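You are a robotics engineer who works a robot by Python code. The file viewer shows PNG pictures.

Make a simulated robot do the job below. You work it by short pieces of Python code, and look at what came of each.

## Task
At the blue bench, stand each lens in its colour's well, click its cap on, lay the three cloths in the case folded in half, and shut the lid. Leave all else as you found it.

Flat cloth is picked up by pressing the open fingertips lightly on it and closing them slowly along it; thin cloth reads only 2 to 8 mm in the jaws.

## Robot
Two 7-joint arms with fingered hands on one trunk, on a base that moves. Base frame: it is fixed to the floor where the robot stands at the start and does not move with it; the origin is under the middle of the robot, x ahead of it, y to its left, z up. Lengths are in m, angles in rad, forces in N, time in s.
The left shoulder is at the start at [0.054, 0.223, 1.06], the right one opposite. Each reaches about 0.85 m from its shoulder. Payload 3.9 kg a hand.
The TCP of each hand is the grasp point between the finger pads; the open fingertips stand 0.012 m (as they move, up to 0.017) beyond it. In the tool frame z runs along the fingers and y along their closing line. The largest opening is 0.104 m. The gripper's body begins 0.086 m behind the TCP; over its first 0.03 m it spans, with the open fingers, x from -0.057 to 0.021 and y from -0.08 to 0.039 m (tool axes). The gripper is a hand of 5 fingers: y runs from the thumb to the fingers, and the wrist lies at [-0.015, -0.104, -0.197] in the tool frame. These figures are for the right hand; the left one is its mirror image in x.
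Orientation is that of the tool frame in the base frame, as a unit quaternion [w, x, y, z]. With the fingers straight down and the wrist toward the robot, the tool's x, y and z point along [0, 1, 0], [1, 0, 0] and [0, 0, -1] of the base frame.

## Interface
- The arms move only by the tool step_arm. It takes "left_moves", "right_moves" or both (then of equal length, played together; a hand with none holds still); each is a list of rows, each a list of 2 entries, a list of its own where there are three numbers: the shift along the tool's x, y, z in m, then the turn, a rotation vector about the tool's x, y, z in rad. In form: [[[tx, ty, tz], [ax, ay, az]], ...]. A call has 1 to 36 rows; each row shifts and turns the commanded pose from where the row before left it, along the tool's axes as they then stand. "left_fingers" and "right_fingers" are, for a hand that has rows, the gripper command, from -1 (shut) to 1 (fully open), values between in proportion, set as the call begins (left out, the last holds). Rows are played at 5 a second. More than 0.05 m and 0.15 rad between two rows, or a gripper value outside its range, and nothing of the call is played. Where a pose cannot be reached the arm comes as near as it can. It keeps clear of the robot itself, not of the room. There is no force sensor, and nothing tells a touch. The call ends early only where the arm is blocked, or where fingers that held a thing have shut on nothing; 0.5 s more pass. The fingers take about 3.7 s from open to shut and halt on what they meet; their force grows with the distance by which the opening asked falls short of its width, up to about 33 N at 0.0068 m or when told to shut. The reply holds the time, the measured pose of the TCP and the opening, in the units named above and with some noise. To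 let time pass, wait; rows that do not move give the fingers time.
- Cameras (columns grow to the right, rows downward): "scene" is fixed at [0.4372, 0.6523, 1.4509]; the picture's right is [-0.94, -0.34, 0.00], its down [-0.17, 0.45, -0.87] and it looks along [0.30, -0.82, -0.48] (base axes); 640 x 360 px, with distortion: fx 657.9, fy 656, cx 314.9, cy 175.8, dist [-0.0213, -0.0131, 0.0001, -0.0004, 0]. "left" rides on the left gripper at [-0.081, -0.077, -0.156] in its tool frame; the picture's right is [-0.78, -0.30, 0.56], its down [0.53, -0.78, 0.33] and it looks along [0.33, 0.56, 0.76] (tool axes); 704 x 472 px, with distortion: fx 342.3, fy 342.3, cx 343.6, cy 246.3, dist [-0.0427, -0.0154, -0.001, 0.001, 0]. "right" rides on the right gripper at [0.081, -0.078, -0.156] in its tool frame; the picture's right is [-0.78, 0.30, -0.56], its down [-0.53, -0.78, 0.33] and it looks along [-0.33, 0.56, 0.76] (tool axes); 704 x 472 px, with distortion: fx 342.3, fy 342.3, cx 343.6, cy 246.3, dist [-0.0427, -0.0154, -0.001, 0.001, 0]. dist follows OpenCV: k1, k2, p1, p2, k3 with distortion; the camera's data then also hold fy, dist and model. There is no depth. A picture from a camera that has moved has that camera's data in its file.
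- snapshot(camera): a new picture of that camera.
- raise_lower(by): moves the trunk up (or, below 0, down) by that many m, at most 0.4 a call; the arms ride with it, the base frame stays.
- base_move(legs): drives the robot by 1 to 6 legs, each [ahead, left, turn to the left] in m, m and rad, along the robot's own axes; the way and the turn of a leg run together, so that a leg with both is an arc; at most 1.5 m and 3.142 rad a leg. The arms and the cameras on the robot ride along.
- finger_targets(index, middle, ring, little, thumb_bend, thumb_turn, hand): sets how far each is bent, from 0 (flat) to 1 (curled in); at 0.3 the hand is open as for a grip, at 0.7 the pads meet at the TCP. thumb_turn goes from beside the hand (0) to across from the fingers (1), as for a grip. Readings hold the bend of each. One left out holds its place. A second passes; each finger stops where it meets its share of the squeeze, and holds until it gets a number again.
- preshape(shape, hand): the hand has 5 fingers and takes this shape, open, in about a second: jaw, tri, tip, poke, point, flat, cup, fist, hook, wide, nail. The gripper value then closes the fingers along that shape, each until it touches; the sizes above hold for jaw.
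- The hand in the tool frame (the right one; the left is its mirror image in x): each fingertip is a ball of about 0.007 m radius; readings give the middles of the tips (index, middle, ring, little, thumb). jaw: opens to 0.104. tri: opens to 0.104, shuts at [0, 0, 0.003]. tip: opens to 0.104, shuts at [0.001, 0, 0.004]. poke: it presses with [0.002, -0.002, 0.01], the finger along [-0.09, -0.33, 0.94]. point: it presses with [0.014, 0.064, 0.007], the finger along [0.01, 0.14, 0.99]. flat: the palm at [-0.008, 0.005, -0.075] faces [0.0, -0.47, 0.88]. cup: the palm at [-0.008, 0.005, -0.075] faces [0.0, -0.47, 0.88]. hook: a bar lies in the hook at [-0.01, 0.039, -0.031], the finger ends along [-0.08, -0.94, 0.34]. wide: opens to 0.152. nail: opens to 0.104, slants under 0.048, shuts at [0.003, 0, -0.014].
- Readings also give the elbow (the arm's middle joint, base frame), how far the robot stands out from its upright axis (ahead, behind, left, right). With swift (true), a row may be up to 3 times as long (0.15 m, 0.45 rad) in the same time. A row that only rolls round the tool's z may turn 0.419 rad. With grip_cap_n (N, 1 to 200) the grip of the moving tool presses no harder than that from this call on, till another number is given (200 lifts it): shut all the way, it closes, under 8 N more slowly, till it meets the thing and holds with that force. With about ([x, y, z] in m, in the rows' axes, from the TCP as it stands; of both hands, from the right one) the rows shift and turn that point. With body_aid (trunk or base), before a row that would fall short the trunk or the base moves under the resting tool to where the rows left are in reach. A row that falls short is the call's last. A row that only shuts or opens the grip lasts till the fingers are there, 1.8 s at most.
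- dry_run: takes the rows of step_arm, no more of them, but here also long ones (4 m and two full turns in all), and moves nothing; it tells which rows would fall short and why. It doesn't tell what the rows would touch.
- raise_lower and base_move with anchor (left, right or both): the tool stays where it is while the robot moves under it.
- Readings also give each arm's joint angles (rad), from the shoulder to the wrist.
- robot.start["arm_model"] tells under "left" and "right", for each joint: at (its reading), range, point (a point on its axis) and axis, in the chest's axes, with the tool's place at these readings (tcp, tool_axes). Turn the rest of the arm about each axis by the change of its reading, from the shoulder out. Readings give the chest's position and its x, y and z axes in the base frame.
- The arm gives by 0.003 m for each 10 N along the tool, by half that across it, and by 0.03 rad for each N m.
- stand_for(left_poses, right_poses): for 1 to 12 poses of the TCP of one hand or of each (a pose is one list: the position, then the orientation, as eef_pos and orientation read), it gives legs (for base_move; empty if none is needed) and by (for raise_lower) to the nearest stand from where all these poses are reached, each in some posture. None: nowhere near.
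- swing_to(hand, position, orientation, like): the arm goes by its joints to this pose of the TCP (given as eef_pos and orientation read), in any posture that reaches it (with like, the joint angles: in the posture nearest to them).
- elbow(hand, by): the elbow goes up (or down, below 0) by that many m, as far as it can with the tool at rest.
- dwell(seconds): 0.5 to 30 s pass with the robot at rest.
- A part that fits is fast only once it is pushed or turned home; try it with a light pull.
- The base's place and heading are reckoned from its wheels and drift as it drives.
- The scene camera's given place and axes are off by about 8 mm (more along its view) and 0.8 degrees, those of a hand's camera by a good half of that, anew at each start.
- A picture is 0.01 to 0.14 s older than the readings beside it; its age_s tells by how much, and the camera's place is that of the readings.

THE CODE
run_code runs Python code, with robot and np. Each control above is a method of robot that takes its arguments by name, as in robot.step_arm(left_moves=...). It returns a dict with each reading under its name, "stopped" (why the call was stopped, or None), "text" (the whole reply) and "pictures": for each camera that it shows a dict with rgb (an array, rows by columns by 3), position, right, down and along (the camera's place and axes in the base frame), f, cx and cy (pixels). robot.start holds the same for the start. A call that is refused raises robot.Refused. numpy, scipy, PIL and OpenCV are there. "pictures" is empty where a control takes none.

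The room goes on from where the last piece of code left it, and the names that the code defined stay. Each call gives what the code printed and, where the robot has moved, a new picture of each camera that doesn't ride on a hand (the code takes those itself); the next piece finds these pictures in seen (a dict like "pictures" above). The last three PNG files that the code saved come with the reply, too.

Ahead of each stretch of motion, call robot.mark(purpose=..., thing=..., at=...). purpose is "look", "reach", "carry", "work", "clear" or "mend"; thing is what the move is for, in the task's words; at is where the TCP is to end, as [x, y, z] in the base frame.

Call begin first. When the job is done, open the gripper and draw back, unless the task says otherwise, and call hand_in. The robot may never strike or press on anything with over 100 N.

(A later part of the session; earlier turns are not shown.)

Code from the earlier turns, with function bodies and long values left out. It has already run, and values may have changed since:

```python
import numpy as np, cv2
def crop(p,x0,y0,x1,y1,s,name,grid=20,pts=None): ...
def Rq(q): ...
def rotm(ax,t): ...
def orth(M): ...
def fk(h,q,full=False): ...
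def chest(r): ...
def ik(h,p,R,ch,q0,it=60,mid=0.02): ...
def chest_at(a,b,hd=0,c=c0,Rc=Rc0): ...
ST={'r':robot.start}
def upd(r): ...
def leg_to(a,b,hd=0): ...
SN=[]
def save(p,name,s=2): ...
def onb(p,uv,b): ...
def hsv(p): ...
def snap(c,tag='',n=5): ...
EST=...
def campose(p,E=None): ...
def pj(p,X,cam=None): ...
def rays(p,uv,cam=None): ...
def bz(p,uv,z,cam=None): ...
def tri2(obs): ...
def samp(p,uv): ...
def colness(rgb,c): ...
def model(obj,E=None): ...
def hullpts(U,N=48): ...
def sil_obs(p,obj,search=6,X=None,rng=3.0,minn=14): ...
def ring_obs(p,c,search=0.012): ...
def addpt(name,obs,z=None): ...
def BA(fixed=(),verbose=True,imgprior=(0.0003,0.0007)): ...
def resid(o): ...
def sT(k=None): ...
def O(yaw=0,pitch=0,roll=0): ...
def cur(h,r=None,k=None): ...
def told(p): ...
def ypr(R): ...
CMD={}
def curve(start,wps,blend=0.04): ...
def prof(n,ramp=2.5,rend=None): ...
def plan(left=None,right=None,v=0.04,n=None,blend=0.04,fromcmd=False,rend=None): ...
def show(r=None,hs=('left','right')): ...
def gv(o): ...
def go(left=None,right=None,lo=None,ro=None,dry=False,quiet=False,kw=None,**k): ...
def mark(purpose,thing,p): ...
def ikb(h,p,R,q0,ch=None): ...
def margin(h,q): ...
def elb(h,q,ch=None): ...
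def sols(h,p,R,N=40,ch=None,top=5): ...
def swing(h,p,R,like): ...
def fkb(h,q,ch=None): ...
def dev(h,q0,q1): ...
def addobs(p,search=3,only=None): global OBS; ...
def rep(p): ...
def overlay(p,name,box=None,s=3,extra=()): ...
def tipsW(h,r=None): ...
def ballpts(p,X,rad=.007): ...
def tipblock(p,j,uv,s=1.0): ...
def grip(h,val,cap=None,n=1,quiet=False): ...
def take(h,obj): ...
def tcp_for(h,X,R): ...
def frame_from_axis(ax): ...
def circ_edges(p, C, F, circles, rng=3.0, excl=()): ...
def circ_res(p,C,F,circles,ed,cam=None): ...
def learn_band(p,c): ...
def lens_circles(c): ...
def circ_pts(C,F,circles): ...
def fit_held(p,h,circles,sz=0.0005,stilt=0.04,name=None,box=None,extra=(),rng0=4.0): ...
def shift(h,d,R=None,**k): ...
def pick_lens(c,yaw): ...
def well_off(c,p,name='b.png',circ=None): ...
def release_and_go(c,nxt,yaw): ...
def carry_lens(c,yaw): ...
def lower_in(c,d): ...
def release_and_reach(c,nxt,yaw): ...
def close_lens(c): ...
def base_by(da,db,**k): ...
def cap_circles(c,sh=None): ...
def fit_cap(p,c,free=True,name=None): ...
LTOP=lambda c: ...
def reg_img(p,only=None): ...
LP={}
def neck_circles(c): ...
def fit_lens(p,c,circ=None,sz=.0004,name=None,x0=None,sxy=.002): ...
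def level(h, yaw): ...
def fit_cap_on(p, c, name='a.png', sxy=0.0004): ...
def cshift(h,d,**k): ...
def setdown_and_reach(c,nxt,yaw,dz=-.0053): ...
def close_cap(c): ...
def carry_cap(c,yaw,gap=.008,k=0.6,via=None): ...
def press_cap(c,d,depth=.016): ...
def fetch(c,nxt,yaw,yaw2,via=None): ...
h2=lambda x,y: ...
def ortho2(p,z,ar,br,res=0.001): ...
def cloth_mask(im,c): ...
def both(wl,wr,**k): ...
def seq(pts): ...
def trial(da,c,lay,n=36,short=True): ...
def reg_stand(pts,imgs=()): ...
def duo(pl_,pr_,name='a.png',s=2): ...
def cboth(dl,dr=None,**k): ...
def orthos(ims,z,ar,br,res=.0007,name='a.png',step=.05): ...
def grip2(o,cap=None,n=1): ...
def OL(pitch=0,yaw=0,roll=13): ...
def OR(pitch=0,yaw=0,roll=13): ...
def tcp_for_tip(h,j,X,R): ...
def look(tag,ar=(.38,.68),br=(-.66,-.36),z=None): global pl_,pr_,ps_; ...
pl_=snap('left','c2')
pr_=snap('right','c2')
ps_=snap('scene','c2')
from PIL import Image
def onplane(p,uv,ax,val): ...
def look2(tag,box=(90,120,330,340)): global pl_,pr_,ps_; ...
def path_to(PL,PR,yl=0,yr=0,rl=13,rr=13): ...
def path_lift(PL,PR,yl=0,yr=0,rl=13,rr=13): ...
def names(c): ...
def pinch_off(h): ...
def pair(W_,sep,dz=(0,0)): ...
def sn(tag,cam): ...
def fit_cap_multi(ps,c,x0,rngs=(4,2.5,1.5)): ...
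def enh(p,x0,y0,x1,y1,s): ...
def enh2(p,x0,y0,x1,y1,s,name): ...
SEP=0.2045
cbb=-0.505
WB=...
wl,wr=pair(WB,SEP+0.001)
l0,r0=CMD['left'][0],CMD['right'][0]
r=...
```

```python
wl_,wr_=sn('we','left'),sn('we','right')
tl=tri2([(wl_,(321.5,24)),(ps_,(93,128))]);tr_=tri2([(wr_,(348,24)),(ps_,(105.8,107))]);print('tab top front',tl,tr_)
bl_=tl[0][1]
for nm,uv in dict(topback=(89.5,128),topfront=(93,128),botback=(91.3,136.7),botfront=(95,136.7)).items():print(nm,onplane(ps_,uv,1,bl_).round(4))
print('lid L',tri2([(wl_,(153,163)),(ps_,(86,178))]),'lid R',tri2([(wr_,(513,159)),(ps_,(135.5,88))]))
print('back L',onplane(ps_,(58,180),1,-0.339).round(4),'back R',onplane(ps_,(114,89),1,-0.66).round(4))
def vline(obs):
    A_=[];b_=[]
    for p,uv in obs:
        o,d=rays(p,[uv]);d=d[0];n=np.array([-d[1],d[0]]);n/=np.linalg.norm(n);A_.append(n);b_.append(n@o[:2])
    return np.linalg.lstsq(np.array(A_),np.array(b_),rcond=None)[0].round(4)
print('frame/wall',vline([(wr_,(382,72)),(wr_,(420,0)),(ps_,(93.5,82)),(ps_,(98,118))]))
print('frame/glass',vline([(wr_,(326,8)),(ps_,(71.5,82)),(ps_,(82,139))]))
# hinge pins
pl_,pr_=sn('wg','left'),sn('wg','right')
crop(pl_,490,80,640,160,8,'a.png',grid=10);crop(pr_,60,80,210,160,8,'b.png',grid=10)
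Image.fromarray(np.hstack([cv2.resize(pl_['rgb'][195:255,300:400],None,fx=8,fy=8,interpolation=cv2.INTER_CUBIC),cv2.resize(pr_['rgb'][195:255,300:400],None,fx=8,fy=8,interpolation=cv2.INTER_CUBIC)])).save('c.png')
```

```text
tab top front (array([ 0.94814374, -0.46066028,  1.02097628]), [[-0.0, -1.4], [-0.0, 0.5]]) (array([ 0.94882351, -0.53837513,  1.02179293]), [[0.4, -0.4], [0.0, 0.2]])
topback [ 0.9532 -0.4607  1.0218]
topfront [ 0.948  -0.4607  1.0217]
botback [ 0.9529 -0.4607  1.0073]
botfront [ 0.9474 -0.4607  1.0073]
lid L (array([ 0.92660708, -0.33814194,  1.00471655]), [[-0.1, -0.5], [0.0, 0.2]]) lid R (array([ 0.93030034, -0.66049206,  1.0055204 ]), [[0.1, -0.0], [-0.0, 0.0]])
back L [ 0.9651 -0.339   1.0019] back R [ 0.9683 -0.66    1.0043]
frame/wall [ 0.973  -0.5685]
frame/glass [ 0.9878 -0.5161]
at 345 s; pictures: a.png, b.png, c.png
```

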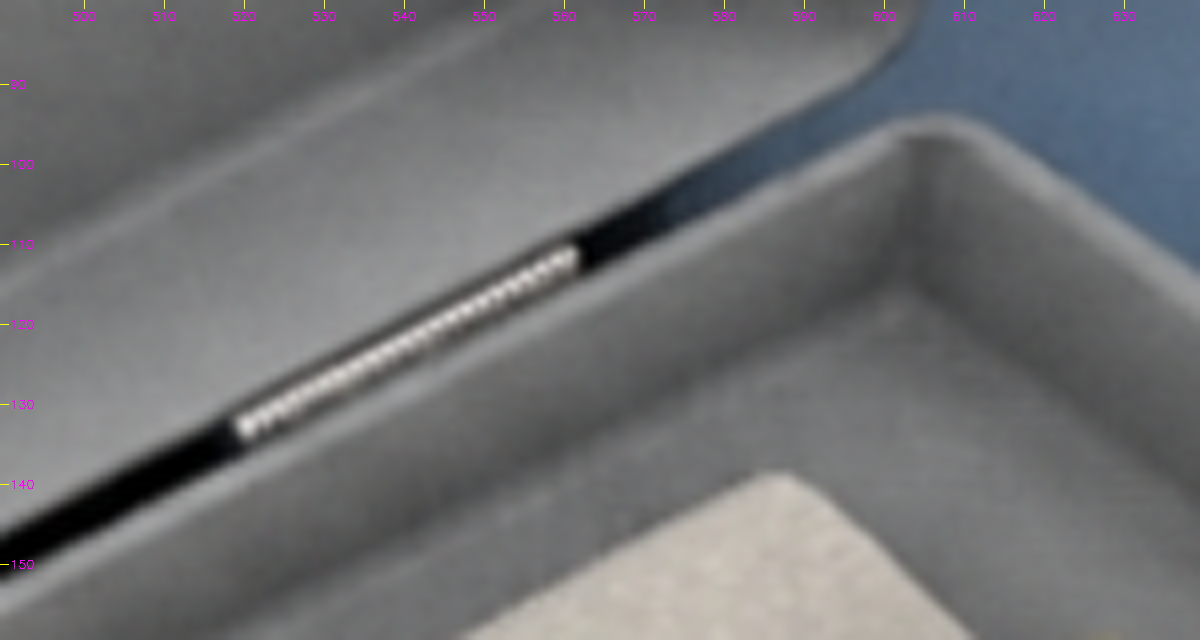

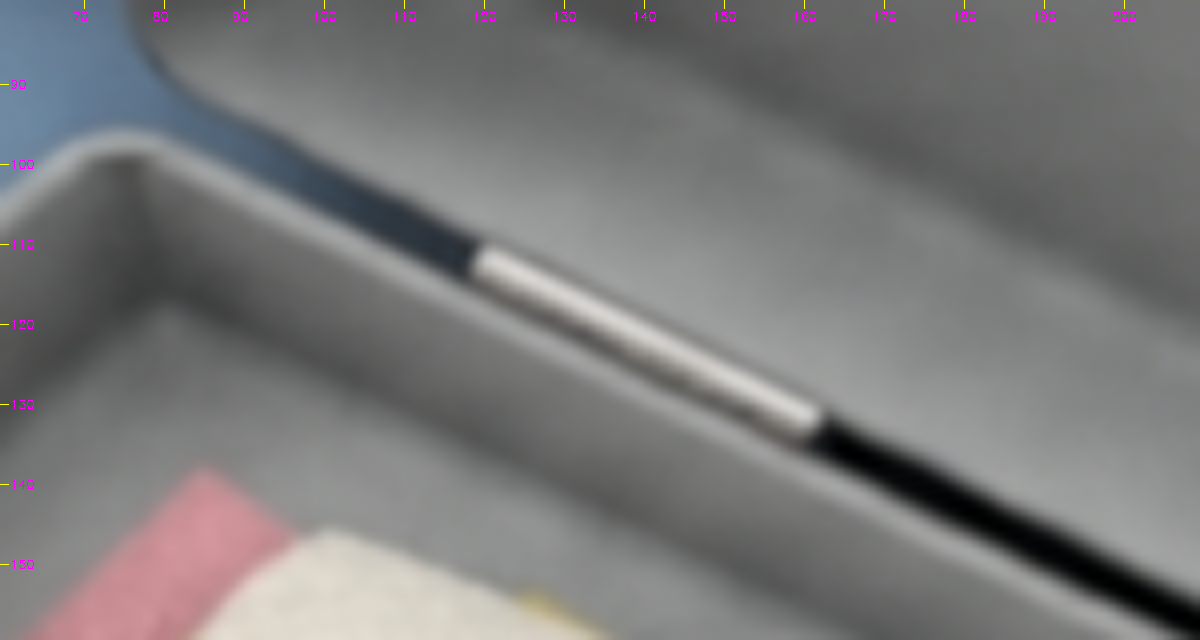

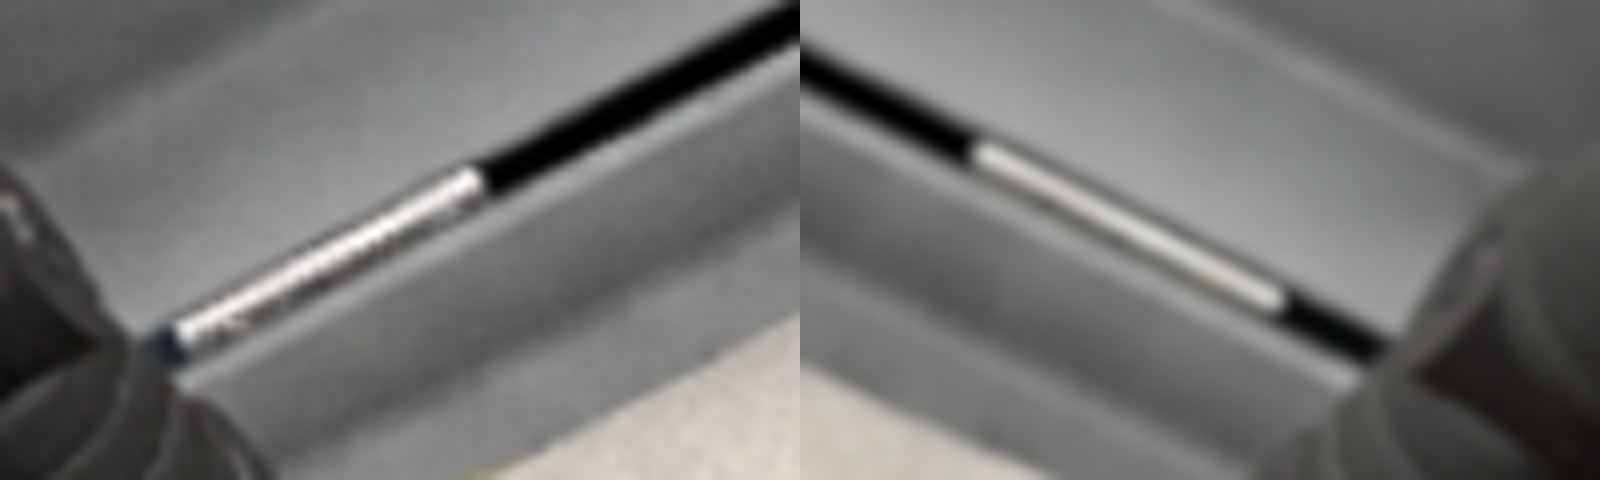

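```python
H4=[tri2([(pl_,u),(pr_,v)]) for u,v in[((321.8,237),(119.5,112)),((360.3,217.8),(161.5,132)),((519.3,133),(321,214)),((561.3,111.5),(360.5,233))]]
for x_ in H4:print(x_[0].round(4),x_[1])
HG=np.mean([x_[0] for x_ in H4],0);print(HG)
def lidframe(th):
    t=np.radians(th);return np.array([-np.cos(t),0,np.sin(t)]),np.array([np.sin(t),0,np.cos(t)])
for nm,X in dict(rim=(0.9285,1.005),back=(0.9667,1.003),tabfb=(0.9474,1.0073),tabft=(0.9485,1.0215),tabbt=(0.9535,1.0215)).items():
    e,n=lidframe(95.3);d=np.array([X[0]-HG[0],0,X[1]-HG[2]]);print(nm,round(d@e,4),round(d@n,4))
```

```text
[ 0.9052 -0.3786  0.7717] [[-0.0, -0.0], [-0.0, 0.1]]
[ 0.9038 -0.4202  0.774 ] [[-0.4, -0.8], [-0.4, 0.9]]
[ 0.9065 -0.5792  0.7733] [[0.2, 0.4], [0.2, -0.4]]
[ 0.9108 -0.6221  0.7692] [[-0.0, -0.1], [-0.0, 0.1]]
[ 0.90658714 -0.50001903  0.77204389]
rim 0.234 0.0003
back 0.2355 0.0385
tabfb 0.238 0.0189
tabft 0.2523 0.0187
tabbt 0.2527 0.0237
at 345 s; pictures: none, as the robot has not moved
```

```python
HG=np.array([0.9066,-0.487,0.772]);HT=0.0255
TI=np.array([0,HT,0.004]);TT=np.array([0,-HT,0.003])
def pose_i(th,pt,nrm=0.0308,rad=0.2475):
    e,n=lidframe(th);R=OL(pt);return (HG+rad*e+nrm*n-R@TI,R)
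def pose_t(th,pt,nrm=0.0118,rad=0.248):
    e,n=lidframe(th);R=OL(pt);return (HG+rad*e+nrm*n-R@TT,R)
P_in=pose_i(95.3,8,0.034)
wl=[((0.80,-0.43,0.95),OL(6)),((0.86,-0.475,1.055),OL(8)),(P_in[0]+[-0.012,0,0.04],OL(8)),(P_in[0]+[0,0,0.022],OL(8))]
wr=[((0.74,-0.65,0.89),OR(5)),((0.58,-0.78,0.91),OR(10))]
print(P_in[0])
_=both(wl,wr,v=0.04,dry=True,fromcmd=True)
arc=[P_in]+[pose_i(t,max(8,90-t)) for t in np.arange(90,44,-7.5)]+[pose_t(t,min(52,45+(40-t)*.3)) for t in np.arange(30,-1,-7.5)]
for p_,R_ in arc:print(p_.round(4),ypr(R_))
_=go(left=wl+arc,v=0.045,dry=True,fromcmd=True,blend=.01)
```

```text
[ 0.9375221 -0.4861002  1.0156119]
10 rows: left hand would fall short: row 8, 9, 10 (row 8: the arm is stretched; short by 0.005 m and 0.0 rad; no clear posture reaches the last pose from here; it does with the base 0.1 m ahead and 0.0 to the left; it does with the tool turned by [0.175, -0.489, 0.122] rad about the base axes; with body_aid the robot looks for a place from which the rows are in reach)
left fingertips at the last pose, as now bent (base frame): [[1.067, -0.104, 1.035], [1.036, -0.095, 1.08], [1.025, -0.079, 1.083], [1.019, -0.068, 1.087], [1.036, -0.115, 1.032]]
right fingertips at the last pose, as now bent (base frame): [[0.839, -0.505, 0.909], [0.82, -0.535, 0.953], [0.823, -0.552, 0.956], [0.825, -0.565, 0.96], [0.809, -0.518, 0.904]]
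[ 0.9375 -0.4861  1.0156] [  0.   8. -13.]
[ 0.9116 -0.4861  1.0198] [  0.   8. -13.]
[ 0.879  -0.4861  1.0217] [  0.   8. -13.]
[ 0.8467 -0.4861  1.0162] [ -0.  15. -13.]
[ 0.8153 -0.4861  1.0063] [  0.   22.5 -13. ]
[ 0.7855 -0.4861  0.9924] [ -0.  30. -13.]
[ 0.7578 -0.4861  0.9747] [ -0.   37.5 -13. ]
[ 0.7326 -0.4861  0.9535] [ -0.  45. -13.]
[ 0.7126 -0.4863  0.9271] [ -0.  48. -13.]
[ 0.6961 -0.4863  0.8993] [ -0.    50.25 -13.  ]
[ 0.6835 -0.4863  0.8695] [ -0.  52. -13.]
[ 0.6757 -0.4863  0.838 ] [ -0.  52. -13.]
[ 0.672  -0.4863  0.8057] [ -0.  52. -13.]
20 rows: left hand would fall short: row 8 (row 8: the arm is stretched; short by 0.026 m and 0.0 rad; another posture of the arm reaches the last pose; with body_aid the robot looks for a place from which the rows are in reach)
left fingertips at the last pose, as now bent (base frame): [[0.816, -0.202, 0.815], [0.763, -0.202, 0.83], [0.751, -0.187, 0.829], [0.743, -0.176, 0.831], [0.796, -0.21, 0.79]]
at 345 s; pictures: scene
```

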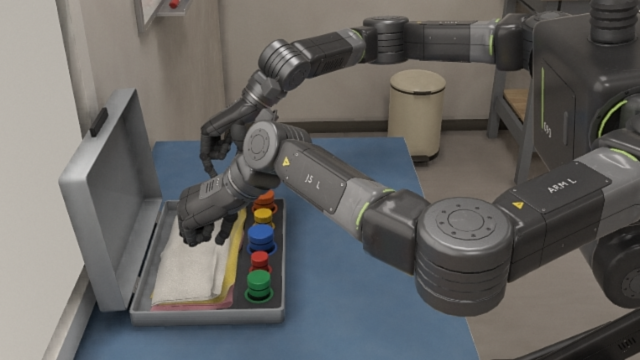

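```python
def pose_i(th,pt,nrm=0.0308,rad=0.2475,roll=24,yaw=0):
    e,n=lidframe(th);R=OL(pt,yaw,roll);return (HG+rad*e+nrm*n-R@TI,R)
def pose_t(th,pt,nrm=0.0118,rad=0.248,roll=24,yaw=0):
    e,n=lidframe(th);R=OL(pt,yaw,roll);return (HG+rad*e+nrm*n-R@TT,R)
for pt,ro_ in[(16,24),(20,24),(24,24)]:
    P_in=pose_i(95.3,pt,0.034,roll=ro_)
    wl=[((0.80,-0.43,0.95),OL(10,0,18)),((0.865,-0.475,1.04),OL(pt,0,ro_)),(P_in[0]+[-0.012,0,0.03],OL(pt,0,ro_)),(P_in[0]+[0,0,0.018],OL(pt,0,ro_))]
    arc=[P_in,pose_i(89,(pt+10)/2),pose_i(82,10)]+[pose_i(t,90-t) for t in np.arange(75,44,-7.5)]+[pose_t(t,min(52,45+(40-t)*.3)) for t in np.arange(30,-1,-7.5)]
    print(pt,ro_,P_in[0].round(4));_=go(left=wl+arc,v=0.03,dry=True,fromcmd=True,blend=.01)
```

```text
16 24 [ 0.9378 -0.4854  1.0118]
27 rows: every row is in reach
left fingertips at the last pose, as now bent (base frame): [[0.816, -0.202, 0.815], [0.764, -0.193, 0.827], [0.754, -0.176, 0.824], [0.747, -0.164, 0.824], [0.797, -0.21, 0.79]]
20 24 [ 0.9381 -0.4854  1.01  ]
27 rows: every row is in reach
left fingertips at the last pose, as now bent (base frame): [[0.816, -0.202, 0.816], [0.763, -0.193, 0.827], [0.754, -0.176, 0.824], [0.747, -0.164, 0.824], [0.797, -0.21, 0.79]]
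24 24 [ 0.9385 -0.4854  1.0083]
28 rows: every row is in reach
left fingertips at the last pose, as now bent (base frame): [[0.816, -0.202, 0.815], [0.763, -0.192, 0.827], [0.754, -0.176, 0.824], [0.747, -0.164, 0.824], [0.797, -0.209, 0.79]]
at 345 s; pictures: scene
```

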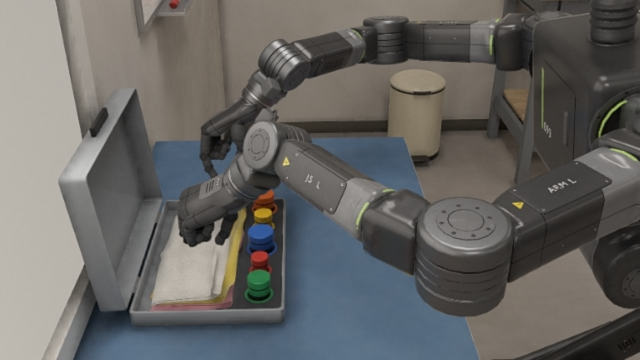

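```python
rows_=[]
for c,ps in dict(g=[sn('wg','left'),sn('wf','left')],r=[sn('wg','left'),sn('wg','right')],b=[sn('wg','left'),sn('wg','right')],y=[sn('wg','right'),sn('wg','left')],o=[sn('wf','right'),sn('wg','right')]).items():
    top=LP[c][2]+EST['lsh_'+c][1]
    x_,im_=fit_cap_multi(ps+[sn('wd','scene') if c=='o' else sn('wg','scene')],c,[LP[c][0],LP[c][1],top-.005,0,0])
    print(c,'offset from well mm',np.round((x_[:2]-EST['well_'+c][:2])*1000,1),'cap rim under lens top mm',round((x_[2]-top)*1000,1),'tilt deg',np.round(np.degrees(x_[3:]),1))
    rows_.append(cv2.resize(im_,None,fx=.6,fy=.6,interpolation=cv2.INTER_AREA))
Image.fromarray(np.vstack(rows_)).save('a.png')
```

```text
g offset from well mm [-2.3 -1.4] cap rim under lens top mm -4.0 tilt deg [4.3 2.4]
r offset from well mm [ 0.2 -0.3] cap rim under lens top mm -3.4 tilt deg [0.1 2. ]
b offset from well mm [ 0.4 -0.1] cap rim under lens top mm -4.9 tilt deg [ 2.4 -0.1]
y offset from well mm [-1.1  1.1] cap rim under lens top mm -3.8 tilt deg [1.  1.8]
o offset from well mm [ 1.  -0.2] cap rim under lens top mm -5.1 tilt deg [0.7 0.4]
at 345 s; pictures: a.png
```

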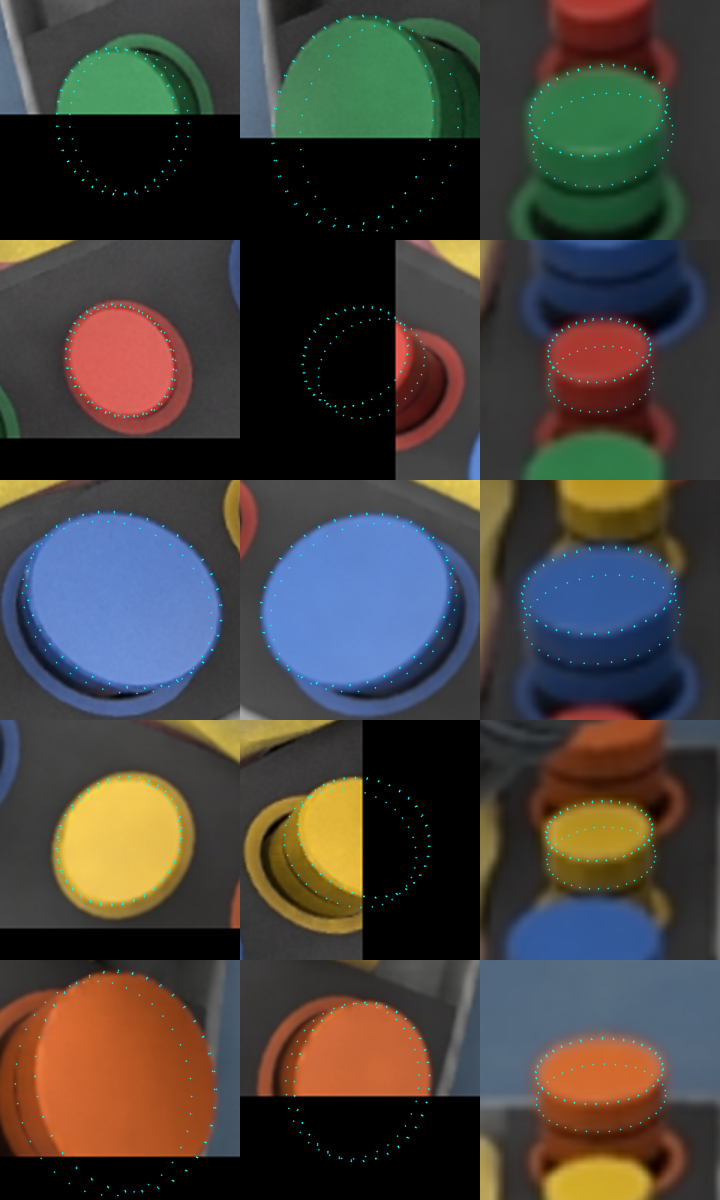

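```python
P_in=pose_i(95.3,20,0.034)
Ra=OL(20,0,24)
wl=[((0.80,-0.43,0.95),OL(10,0,18)),((0.865,-0.475,1.04),Ra),(P_in[0]+[-0.014,0,0.031],Ra),(P_in[0]+[-0.001,0,0.019],Ra)]
wr=[((0.745,-0.65,0.89),OR(5)),((0.58,-0.78,0.91),OR(12))]
_=both(wl,wr,v=0.035,dry=True,fromcmd=True,rend=4)
mark('reach','lid',P_in[0])
r=both(wl,wr,v=0.035,fromcmd=True,rend=4,lo=0.036,ro=0.036)
print(np.round(tipsW('left')[[0,4]],4))
look2('l0',(40,40,200,200))
```

```text
11 rows: every row is in reach
left fingertips at the last pose, as now bent (base frame): [[1.066, -0.104, 1.03], [1.026, -0.09, 1.064], [1.015, -0.073, 1.063], [1.009, -0.061, 1.064], [1.037, -0.115, 1.02]]
right fingertips at the last pose, as now bent (base frame): [[0.839, -0.505, 0.91], [0.819, -0.535, 0.952], [0.822, -0.553, 0.956], [0.824, -0.565, 0.96], [0.809, -0.518, 0.904]]
left t 348.4 pos [ 937.5 -485.5 1028.5] ypr [  0.03  19.79 -23.86] open 0.0357 err [ 0.4 -0.1 -0.5] q [1.801, 0.11, -1.274, 0.628, 1.19, -0.754, 0.644] elbow [ 0.51 -0.26  1.09]
    tips [[0.0, 24.1, 3.9], [7.2, -3.1, -47.7], [24.7, -6.7, -55.1], [36.6, -8.1, -62.1], [0.4, -26.2, 3.6]] [0.56, 0.93, 0.95, 0.96, 0.56, 1.0]
right t 348.4 pos [ 580.  -780.6  910.3] ypr [-0.23 11.94 13.23] open 0.0372 err [ 0.  -0.6  0.3] q [1.48, 1.504, -1.258, 2.349, 1.03, -0.93, 1.073] elbow [ 0.22 -1.05  1.06]
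    tips [[-0.2, 24.6, 4.1], [-8.9, -3.8, -47.0], [-25.4, -7.6, -55.6], [-36.0, -9.8, -62.1], [-0.5, -26.4, 3.2]] [0.56, 0.93, 0.95, 0.96, 0.55, 1.0]
[[ 0.9614 -0.487   1.0333]
 [ 0.914  -0.4866  1.0164]]
at 348 s; pictures: scene, b.png, a.png
```

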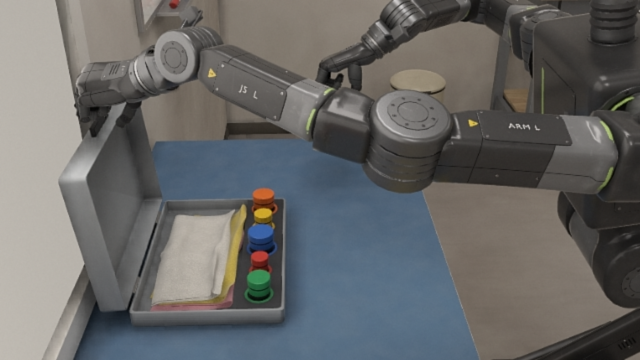

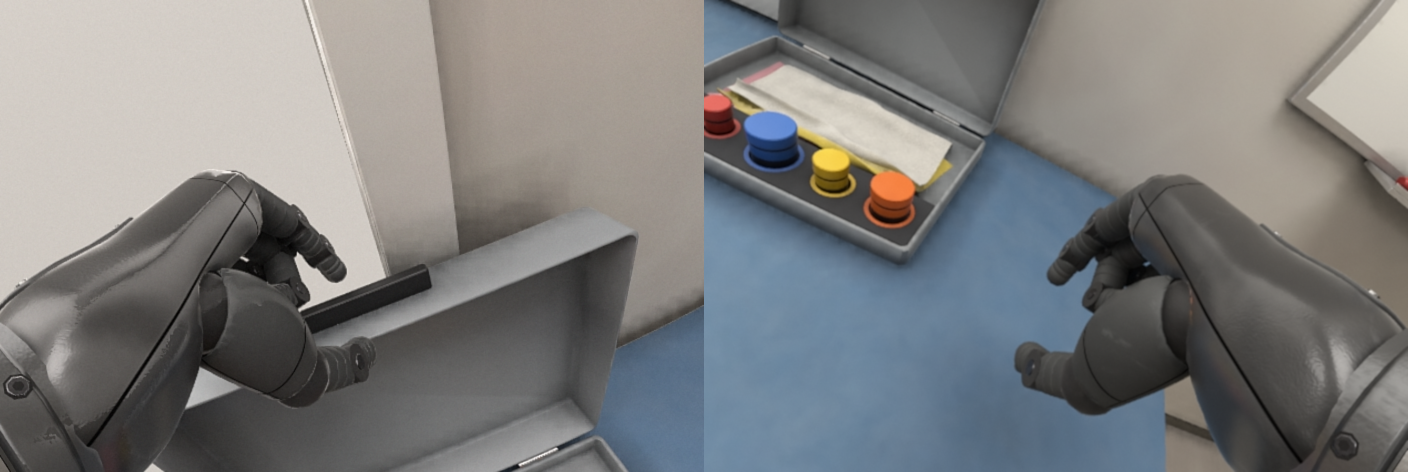

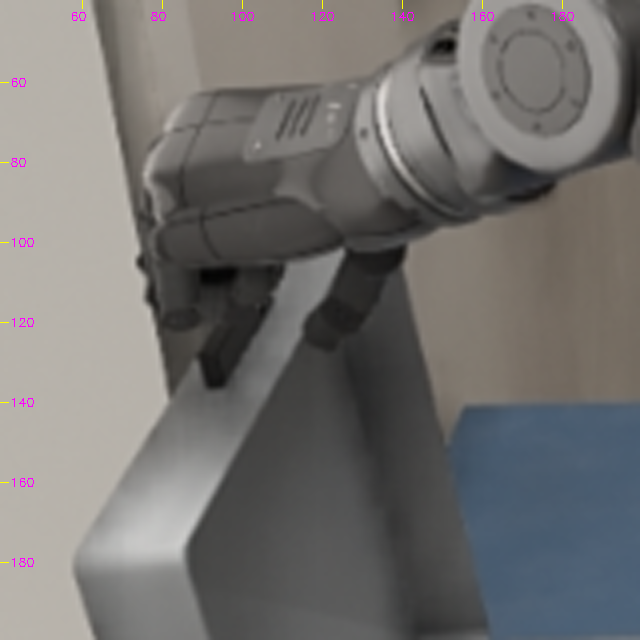

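```python
t_=np.array(ST['r']['left_fingertips']);TI=np.array([0,0.0243,0.0039]);TT=np.array([0,-0.0262,0.0035])
def lidpts(th):
    e,n=lidframe(th);H0=np.array([HG[0],0,HG[2]]);P=[]
    for rad,nrm,b0,b1 in[(0.238,0,-.345,-.655),(0.238,0.0385,-.345,-.655),(0.2525,0.0188,-.4607,-.5384),(0.2525,0.0238,-.4607,-.5384),(0.238,0.0188,-.4607,-.5384)]:
        for b_ in np.linspace(b0,b1,int(abs(b1-b0)/0.006)):P.append(H0+rad*e+nrm*n+[0,b_,0])
    return np.array(P)
crop(pl_,280,180,660,380,4,'a.png',pts=pj(pl_,lidpts(95.3)))
print(vline([(pl_,(388,275)),(pl_,(306,2)),(ps_,(71.5,82)),(wr_,(326,8))]),vline([(pl_,(459,250)),(pl_,(431,2)),(wr_,(382,72)),(wr_,(420,0))]))
```

```text
[ 0.9874 -0.5184] [ 0.9718 -0.5685]
at 348 s; pictures: a.png
```

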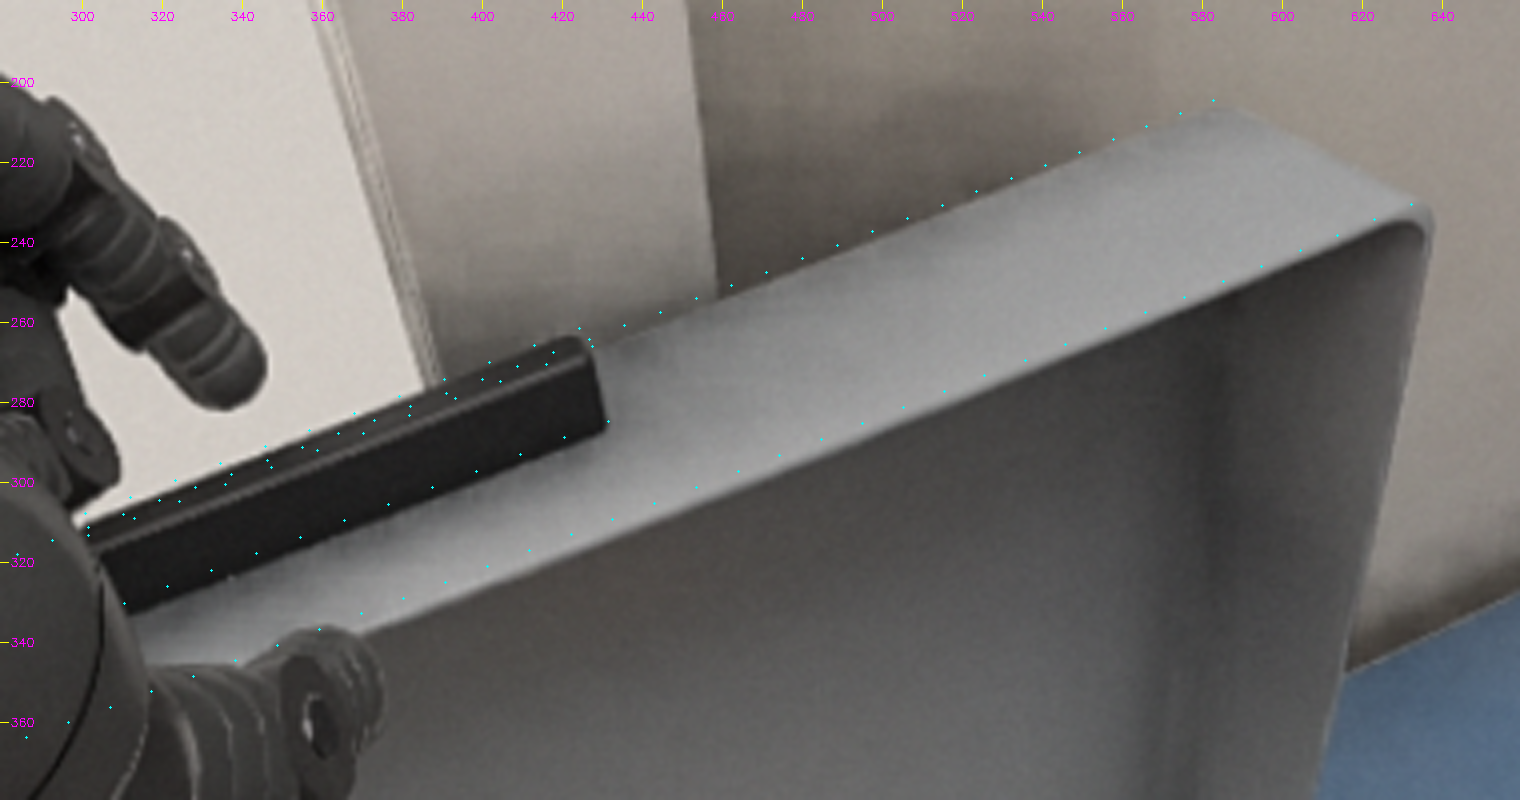

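```python
RI,RT=0.2463,0.2468
arc=[pose_i(95.3,20,0.0335,RI),pose_i(90,15,rad=RI),pose_i(83,10,rad=RI),pose_i(78,12,rad=RI)]+[pose_i(t,90-t,rad=RI) for t in(72,66,60)]
_=go(left=arc,v=0.013,dry=True,fromcmd=True,blend=.005)
mark('work','lid',pose_t(0,52,rad=RT)[0])
r=go(left=arc,v=0.013,fromcmd=True,blend=.005)
print(np.round(tipsW('left')[[0,4]],4))
look2('l1',(60,60,260,260))
crop(pl_,240,140,704,440,3,'c.png',pts=pj(pl_,lidpts(60)))
```

```text
18 rows: every row is in reach
left fingertips at the last pose, as now bent (base frame): [[0.933, -0.156, 1.0], [0.88, -0.146, 1.024], [0.87, -0.13, 1.022], [0.864, -0.118, 1.023], [0.892, -0.172, 0.976]]
left t 352.5 pos [ 787.8 -485.2  991.5] ypr [  0.04  29.79 -24.06] open 0.0384 err [ 0.5  0.3 -0.1] q [1.655, 0.555, -1.377, 1.728, 0.524, -0.951, 1.477] elbow [ 0.48 -0.12  1.04]
    tips [[0.5, 25.0, 4.1], [7.2, -3.1, -47.7], [24.7, -6.7, -55.1], [36.6, -8.1, -62.1], [0.4, -26.2, 3.6]] [0.56, 0.93, 0.95, 0.96, 0.55, 1.0]
[[ 0.8114 -0.4864  1.0005]
 [ 0.7667 -0.4863  0.9755]]
at 353 s; pictures: scene, b.png, a.png, c.png
```

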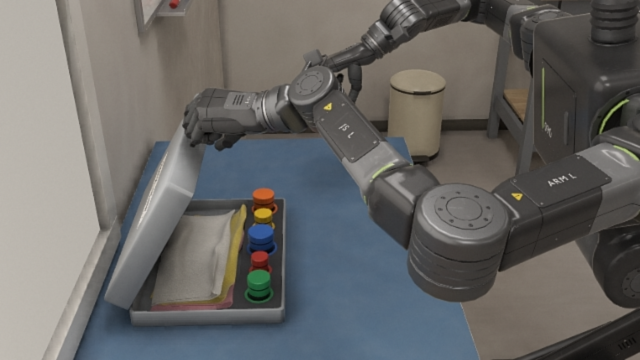

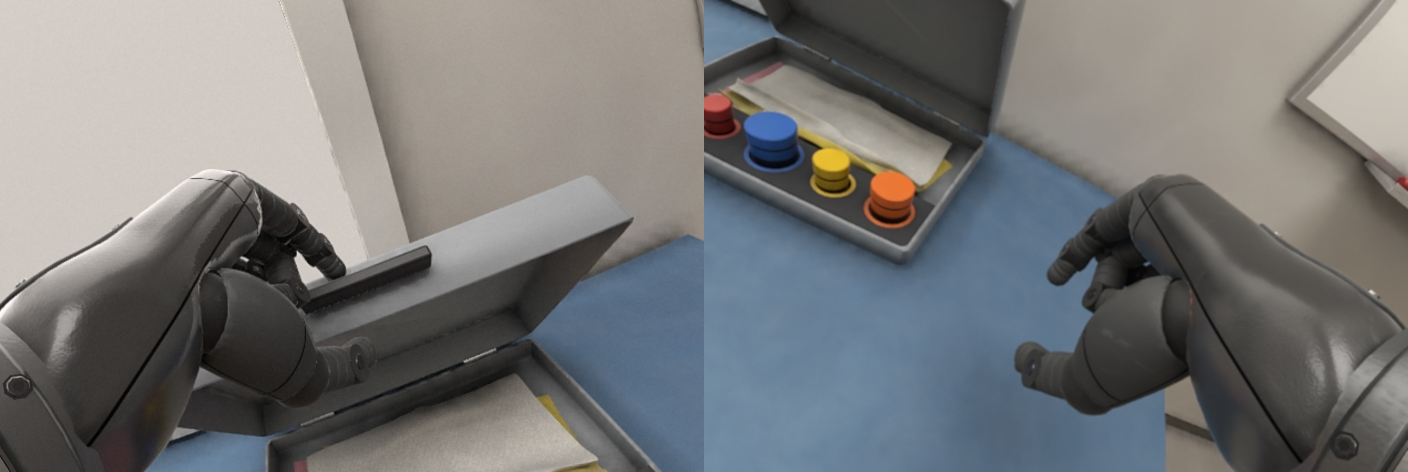

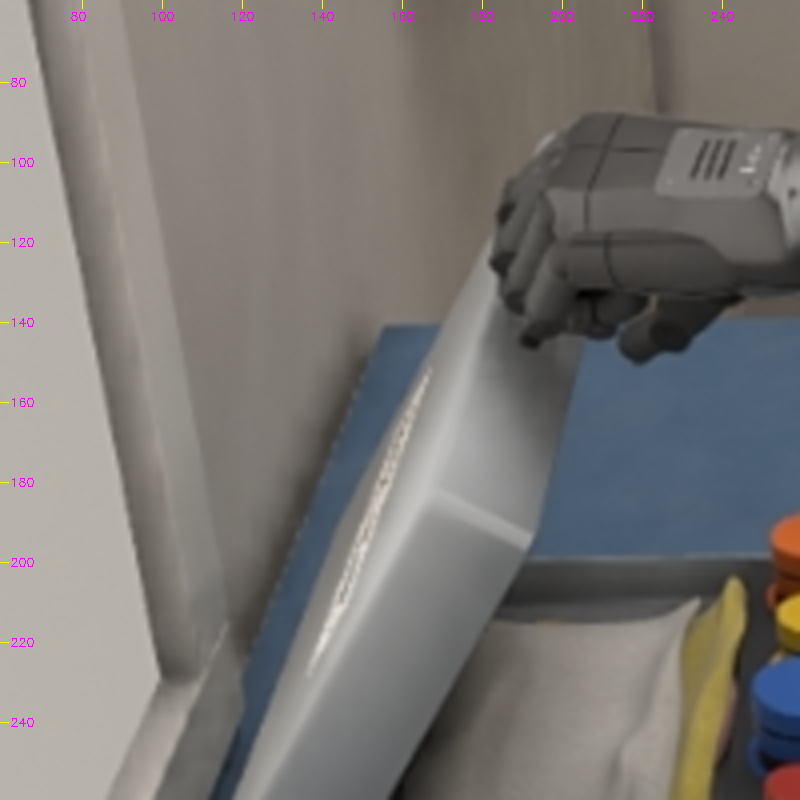

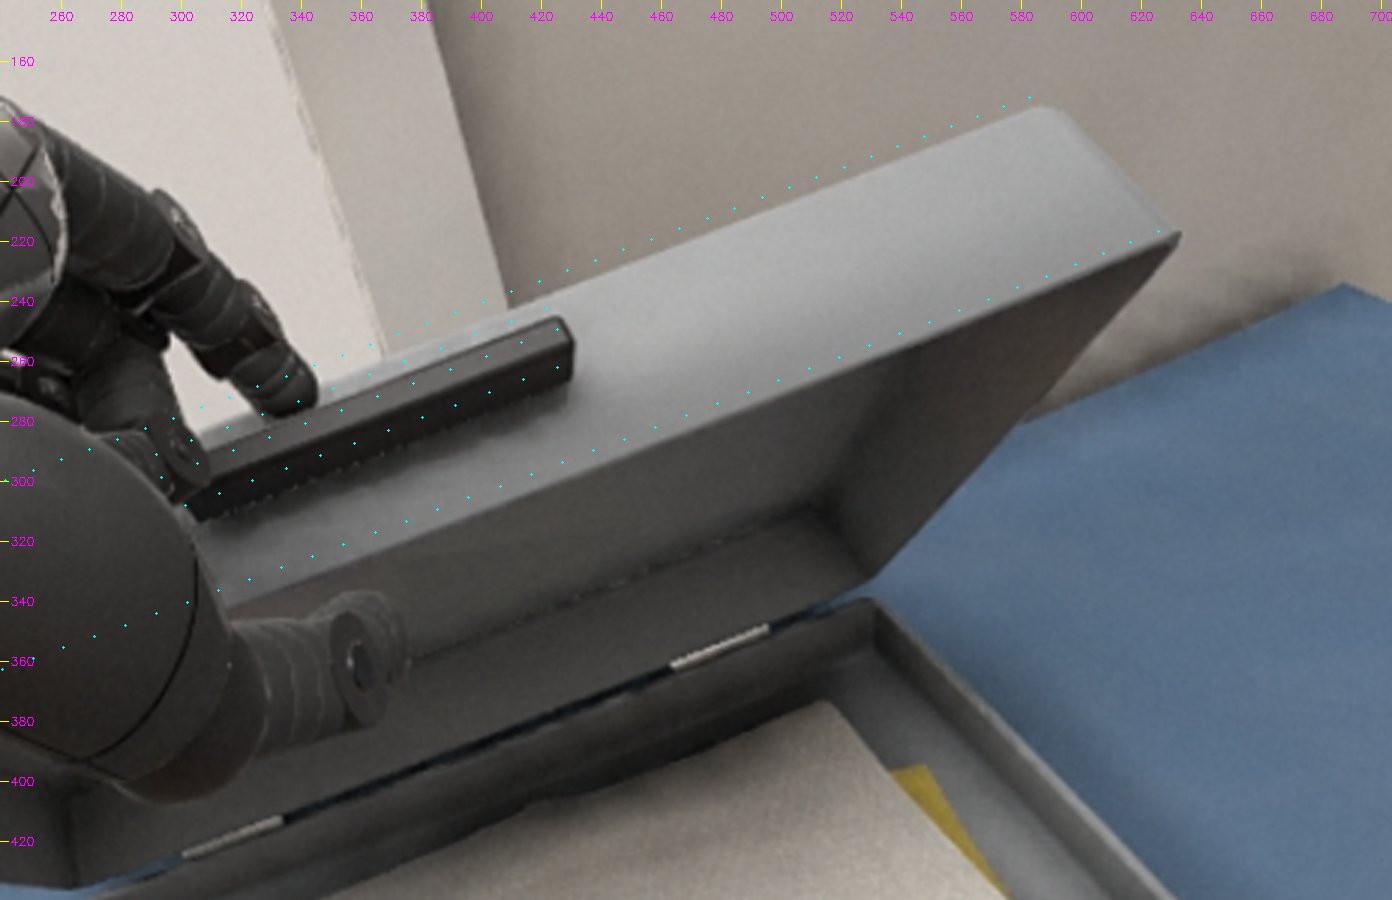

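```python
TI=np.array([0,0.0248,0.004]);GAP=0.051
def pose_top(th,mis,nrm=0.0455):
    return pose_i(th,90-th-mis+0.6,nrm,RT-GAP*np.sin(np.radians(mis)))
arc=[pose_top(59.5,6,0.049),pose_top(59.5,22,0.049)]+[pose_top(t,22+(56-t)*(21/56)) for t in np.arange(56,-1,-7)]
for p_,R_ in arc:print(p_.round(4),ypr(R_),(p_+R_@TT).round(4))
ps__=go(left=arc,v=0.014,dry=True,fromcmd=True,blend=.006,rend=5)
q=np.array(ST['r']['left_joint angles'])
for p_,R_ in ps__['left']:
    res=ikb('left',p_,R_,q);q=res[0] if isinstance(res,tuple) else res
print(res)
```

```text
[ 0.8023 -0.4854  0.9977] [ -0.   25.1 -24. ] [ 0.7799 -0.4868  0.9837]
[ 0.8082 -0.4854  0.9927] [  0.    9.1 -24. ] [ 0.7828 -0.4868  0.9854]
[ 0.792  -0.4854  0.9844] [ -0.   12.6 -24. ] [ 0.7671 -0.4868  0.9755]
[ 0.7682 -0.4854  0.9683] [ -0.    16.98 -24.  ] [ 0.7441 -0.4868  0.9576]
[ 0.7466 -0.4854  0.9497] [  0.    21.35 -24.  ] [ 0.7233 -0.4868  0.9372]
[ 0.7274 -0.4854  0.9288] [ -0.    25.72 -24.  ] [ 0.7052 -0.4868  0.9145]
[ 0.711  -0.4854  0.9059] [  0.   30.1 -24. ] [ 0.6899 -0.4868  0.89  ]
[ 0.6974 -0.4854  0.8814] [  0.    34.48 -24.  ] [ 0.6776 -0.4868  0.8639]
[ 0.6868 -0.4854  0.8556] [  0.    38.85 -24.  ] [ 0.6684 -0.4868  0.8367]
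[ 0.6794 -0.4854  0.8289] [  0.    43.22 -24.  ] [ 0.6625 -0.4868  0.8086]
[ 0.6752 -0.4854  0.8017] [ -0.   47.6 -24. ] [ 0.6599 -0.4868  0.7801]
30 rows: every row is in reach
left fingertips at the last pose, as now bent (base frame): [[0.825, -0.198, 0.817], [0.768, -0.19, 0.826], [0.758, -0.174, 0.823], [0.751, -0.162, 0.823], [0.792, -0.21, 0.78]]
(array([ 1.10095936,  0.63317663, -1.59145896,  1.97291848, -0.65010829, -1.06983473,  1.9947278 ]), np.float64(6.47129263974623e-05))
at 353 s; pictures: scene
```

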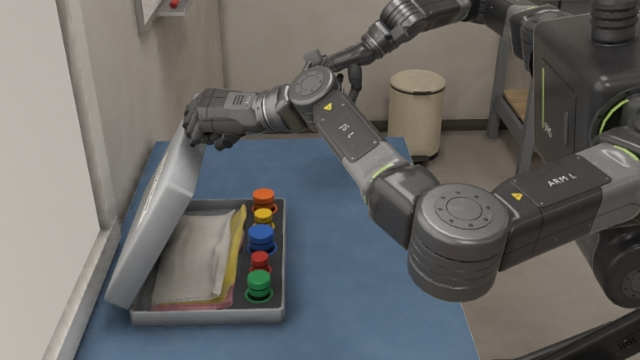

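```python
eb=elb('left',q);print(eb);assert eb[2]>0.85
r=go(left=arc,v=0.014,fromcmd=True,blend=.006,rend=5)
print(np.round(tipsW('left')[[0,4]],4))
look2('l2',(110,150,350,340))
```

```text
[ 0.41185323 -0.09973075  0.89870009]
left t 359.9 pos [ 675.  -485.   801.2] ypr [  0.07  47.72 -23.95] open 0.0334 err [-0.2  0.4 -0.5] q [1.089, 0.635, -1.581, 1.972, -0.656, -1.065, 1.99] elbow [ 0.41 -0.1   0.9 ]
    tips [[0.2, 22.8, 3.8], [7.8, -3.4, -53.4], [24.8, -5.9, -59.1], [35.5, -6.9, -66.4], [0.4, -26.2, 3.6]] [0.57, 0.97, 0.98, 0.99, 0.57, 1.0]
[[ 0.693  -0.4863  0.8157]
 [ 0.6599 -0.4861  0.7795]]
at 360 s; pictures: scene, b.png, a.png
```

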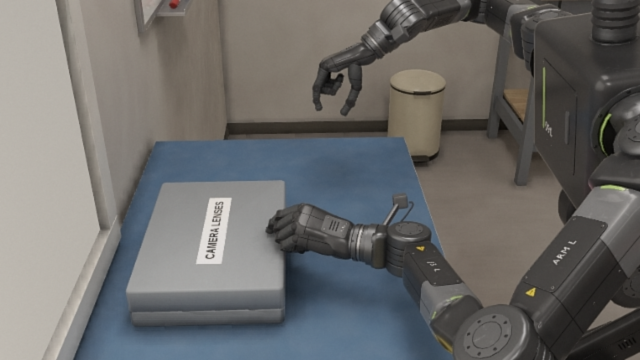

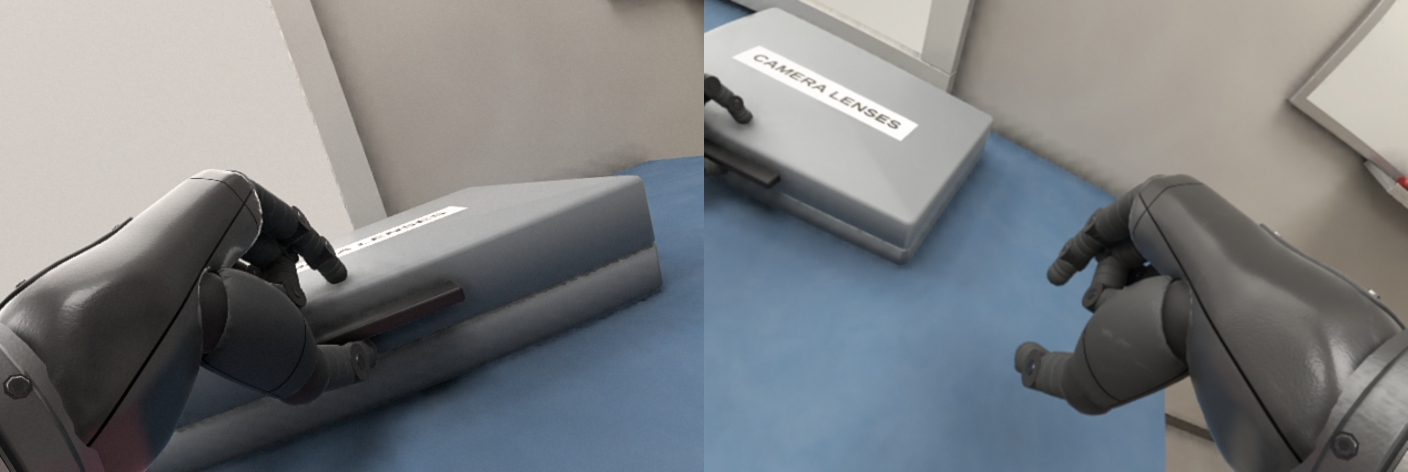

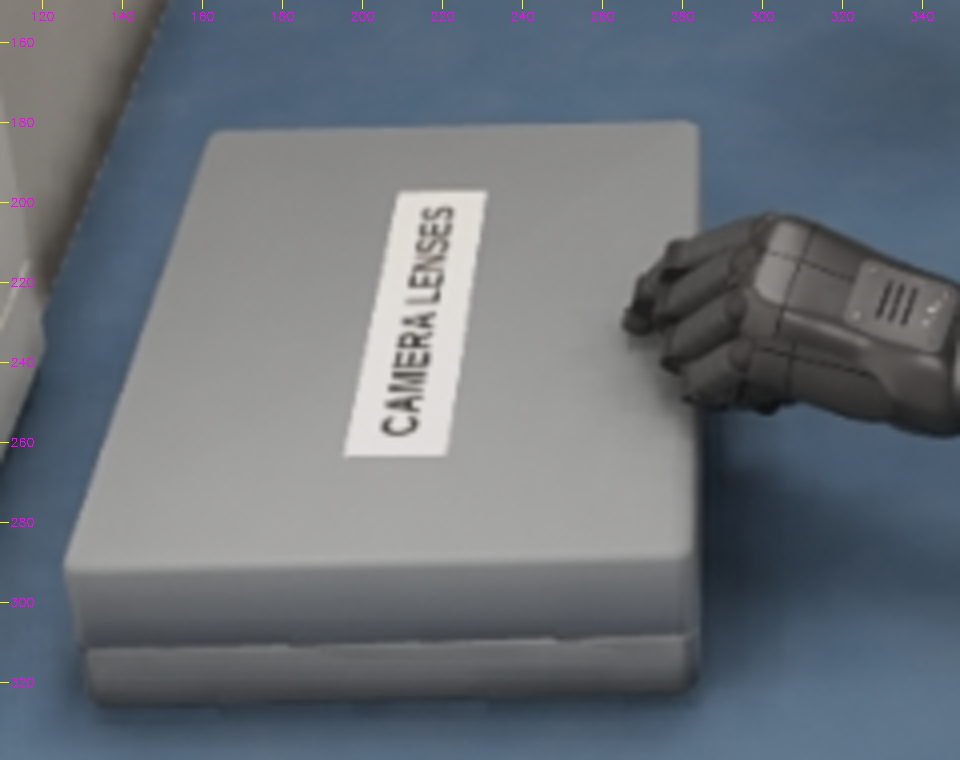

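```python
crop(pl_,360,160,704,420,4,'a.png',pts=pj(pl_,lidpts(0)));crop(ps_,120,275,295,335,8,'b.png',grid=10);crop(pr_,0,90,310,280,4,'c.png')
```

```text
at 360 s; pictures: a.png, b.png, c.png
```

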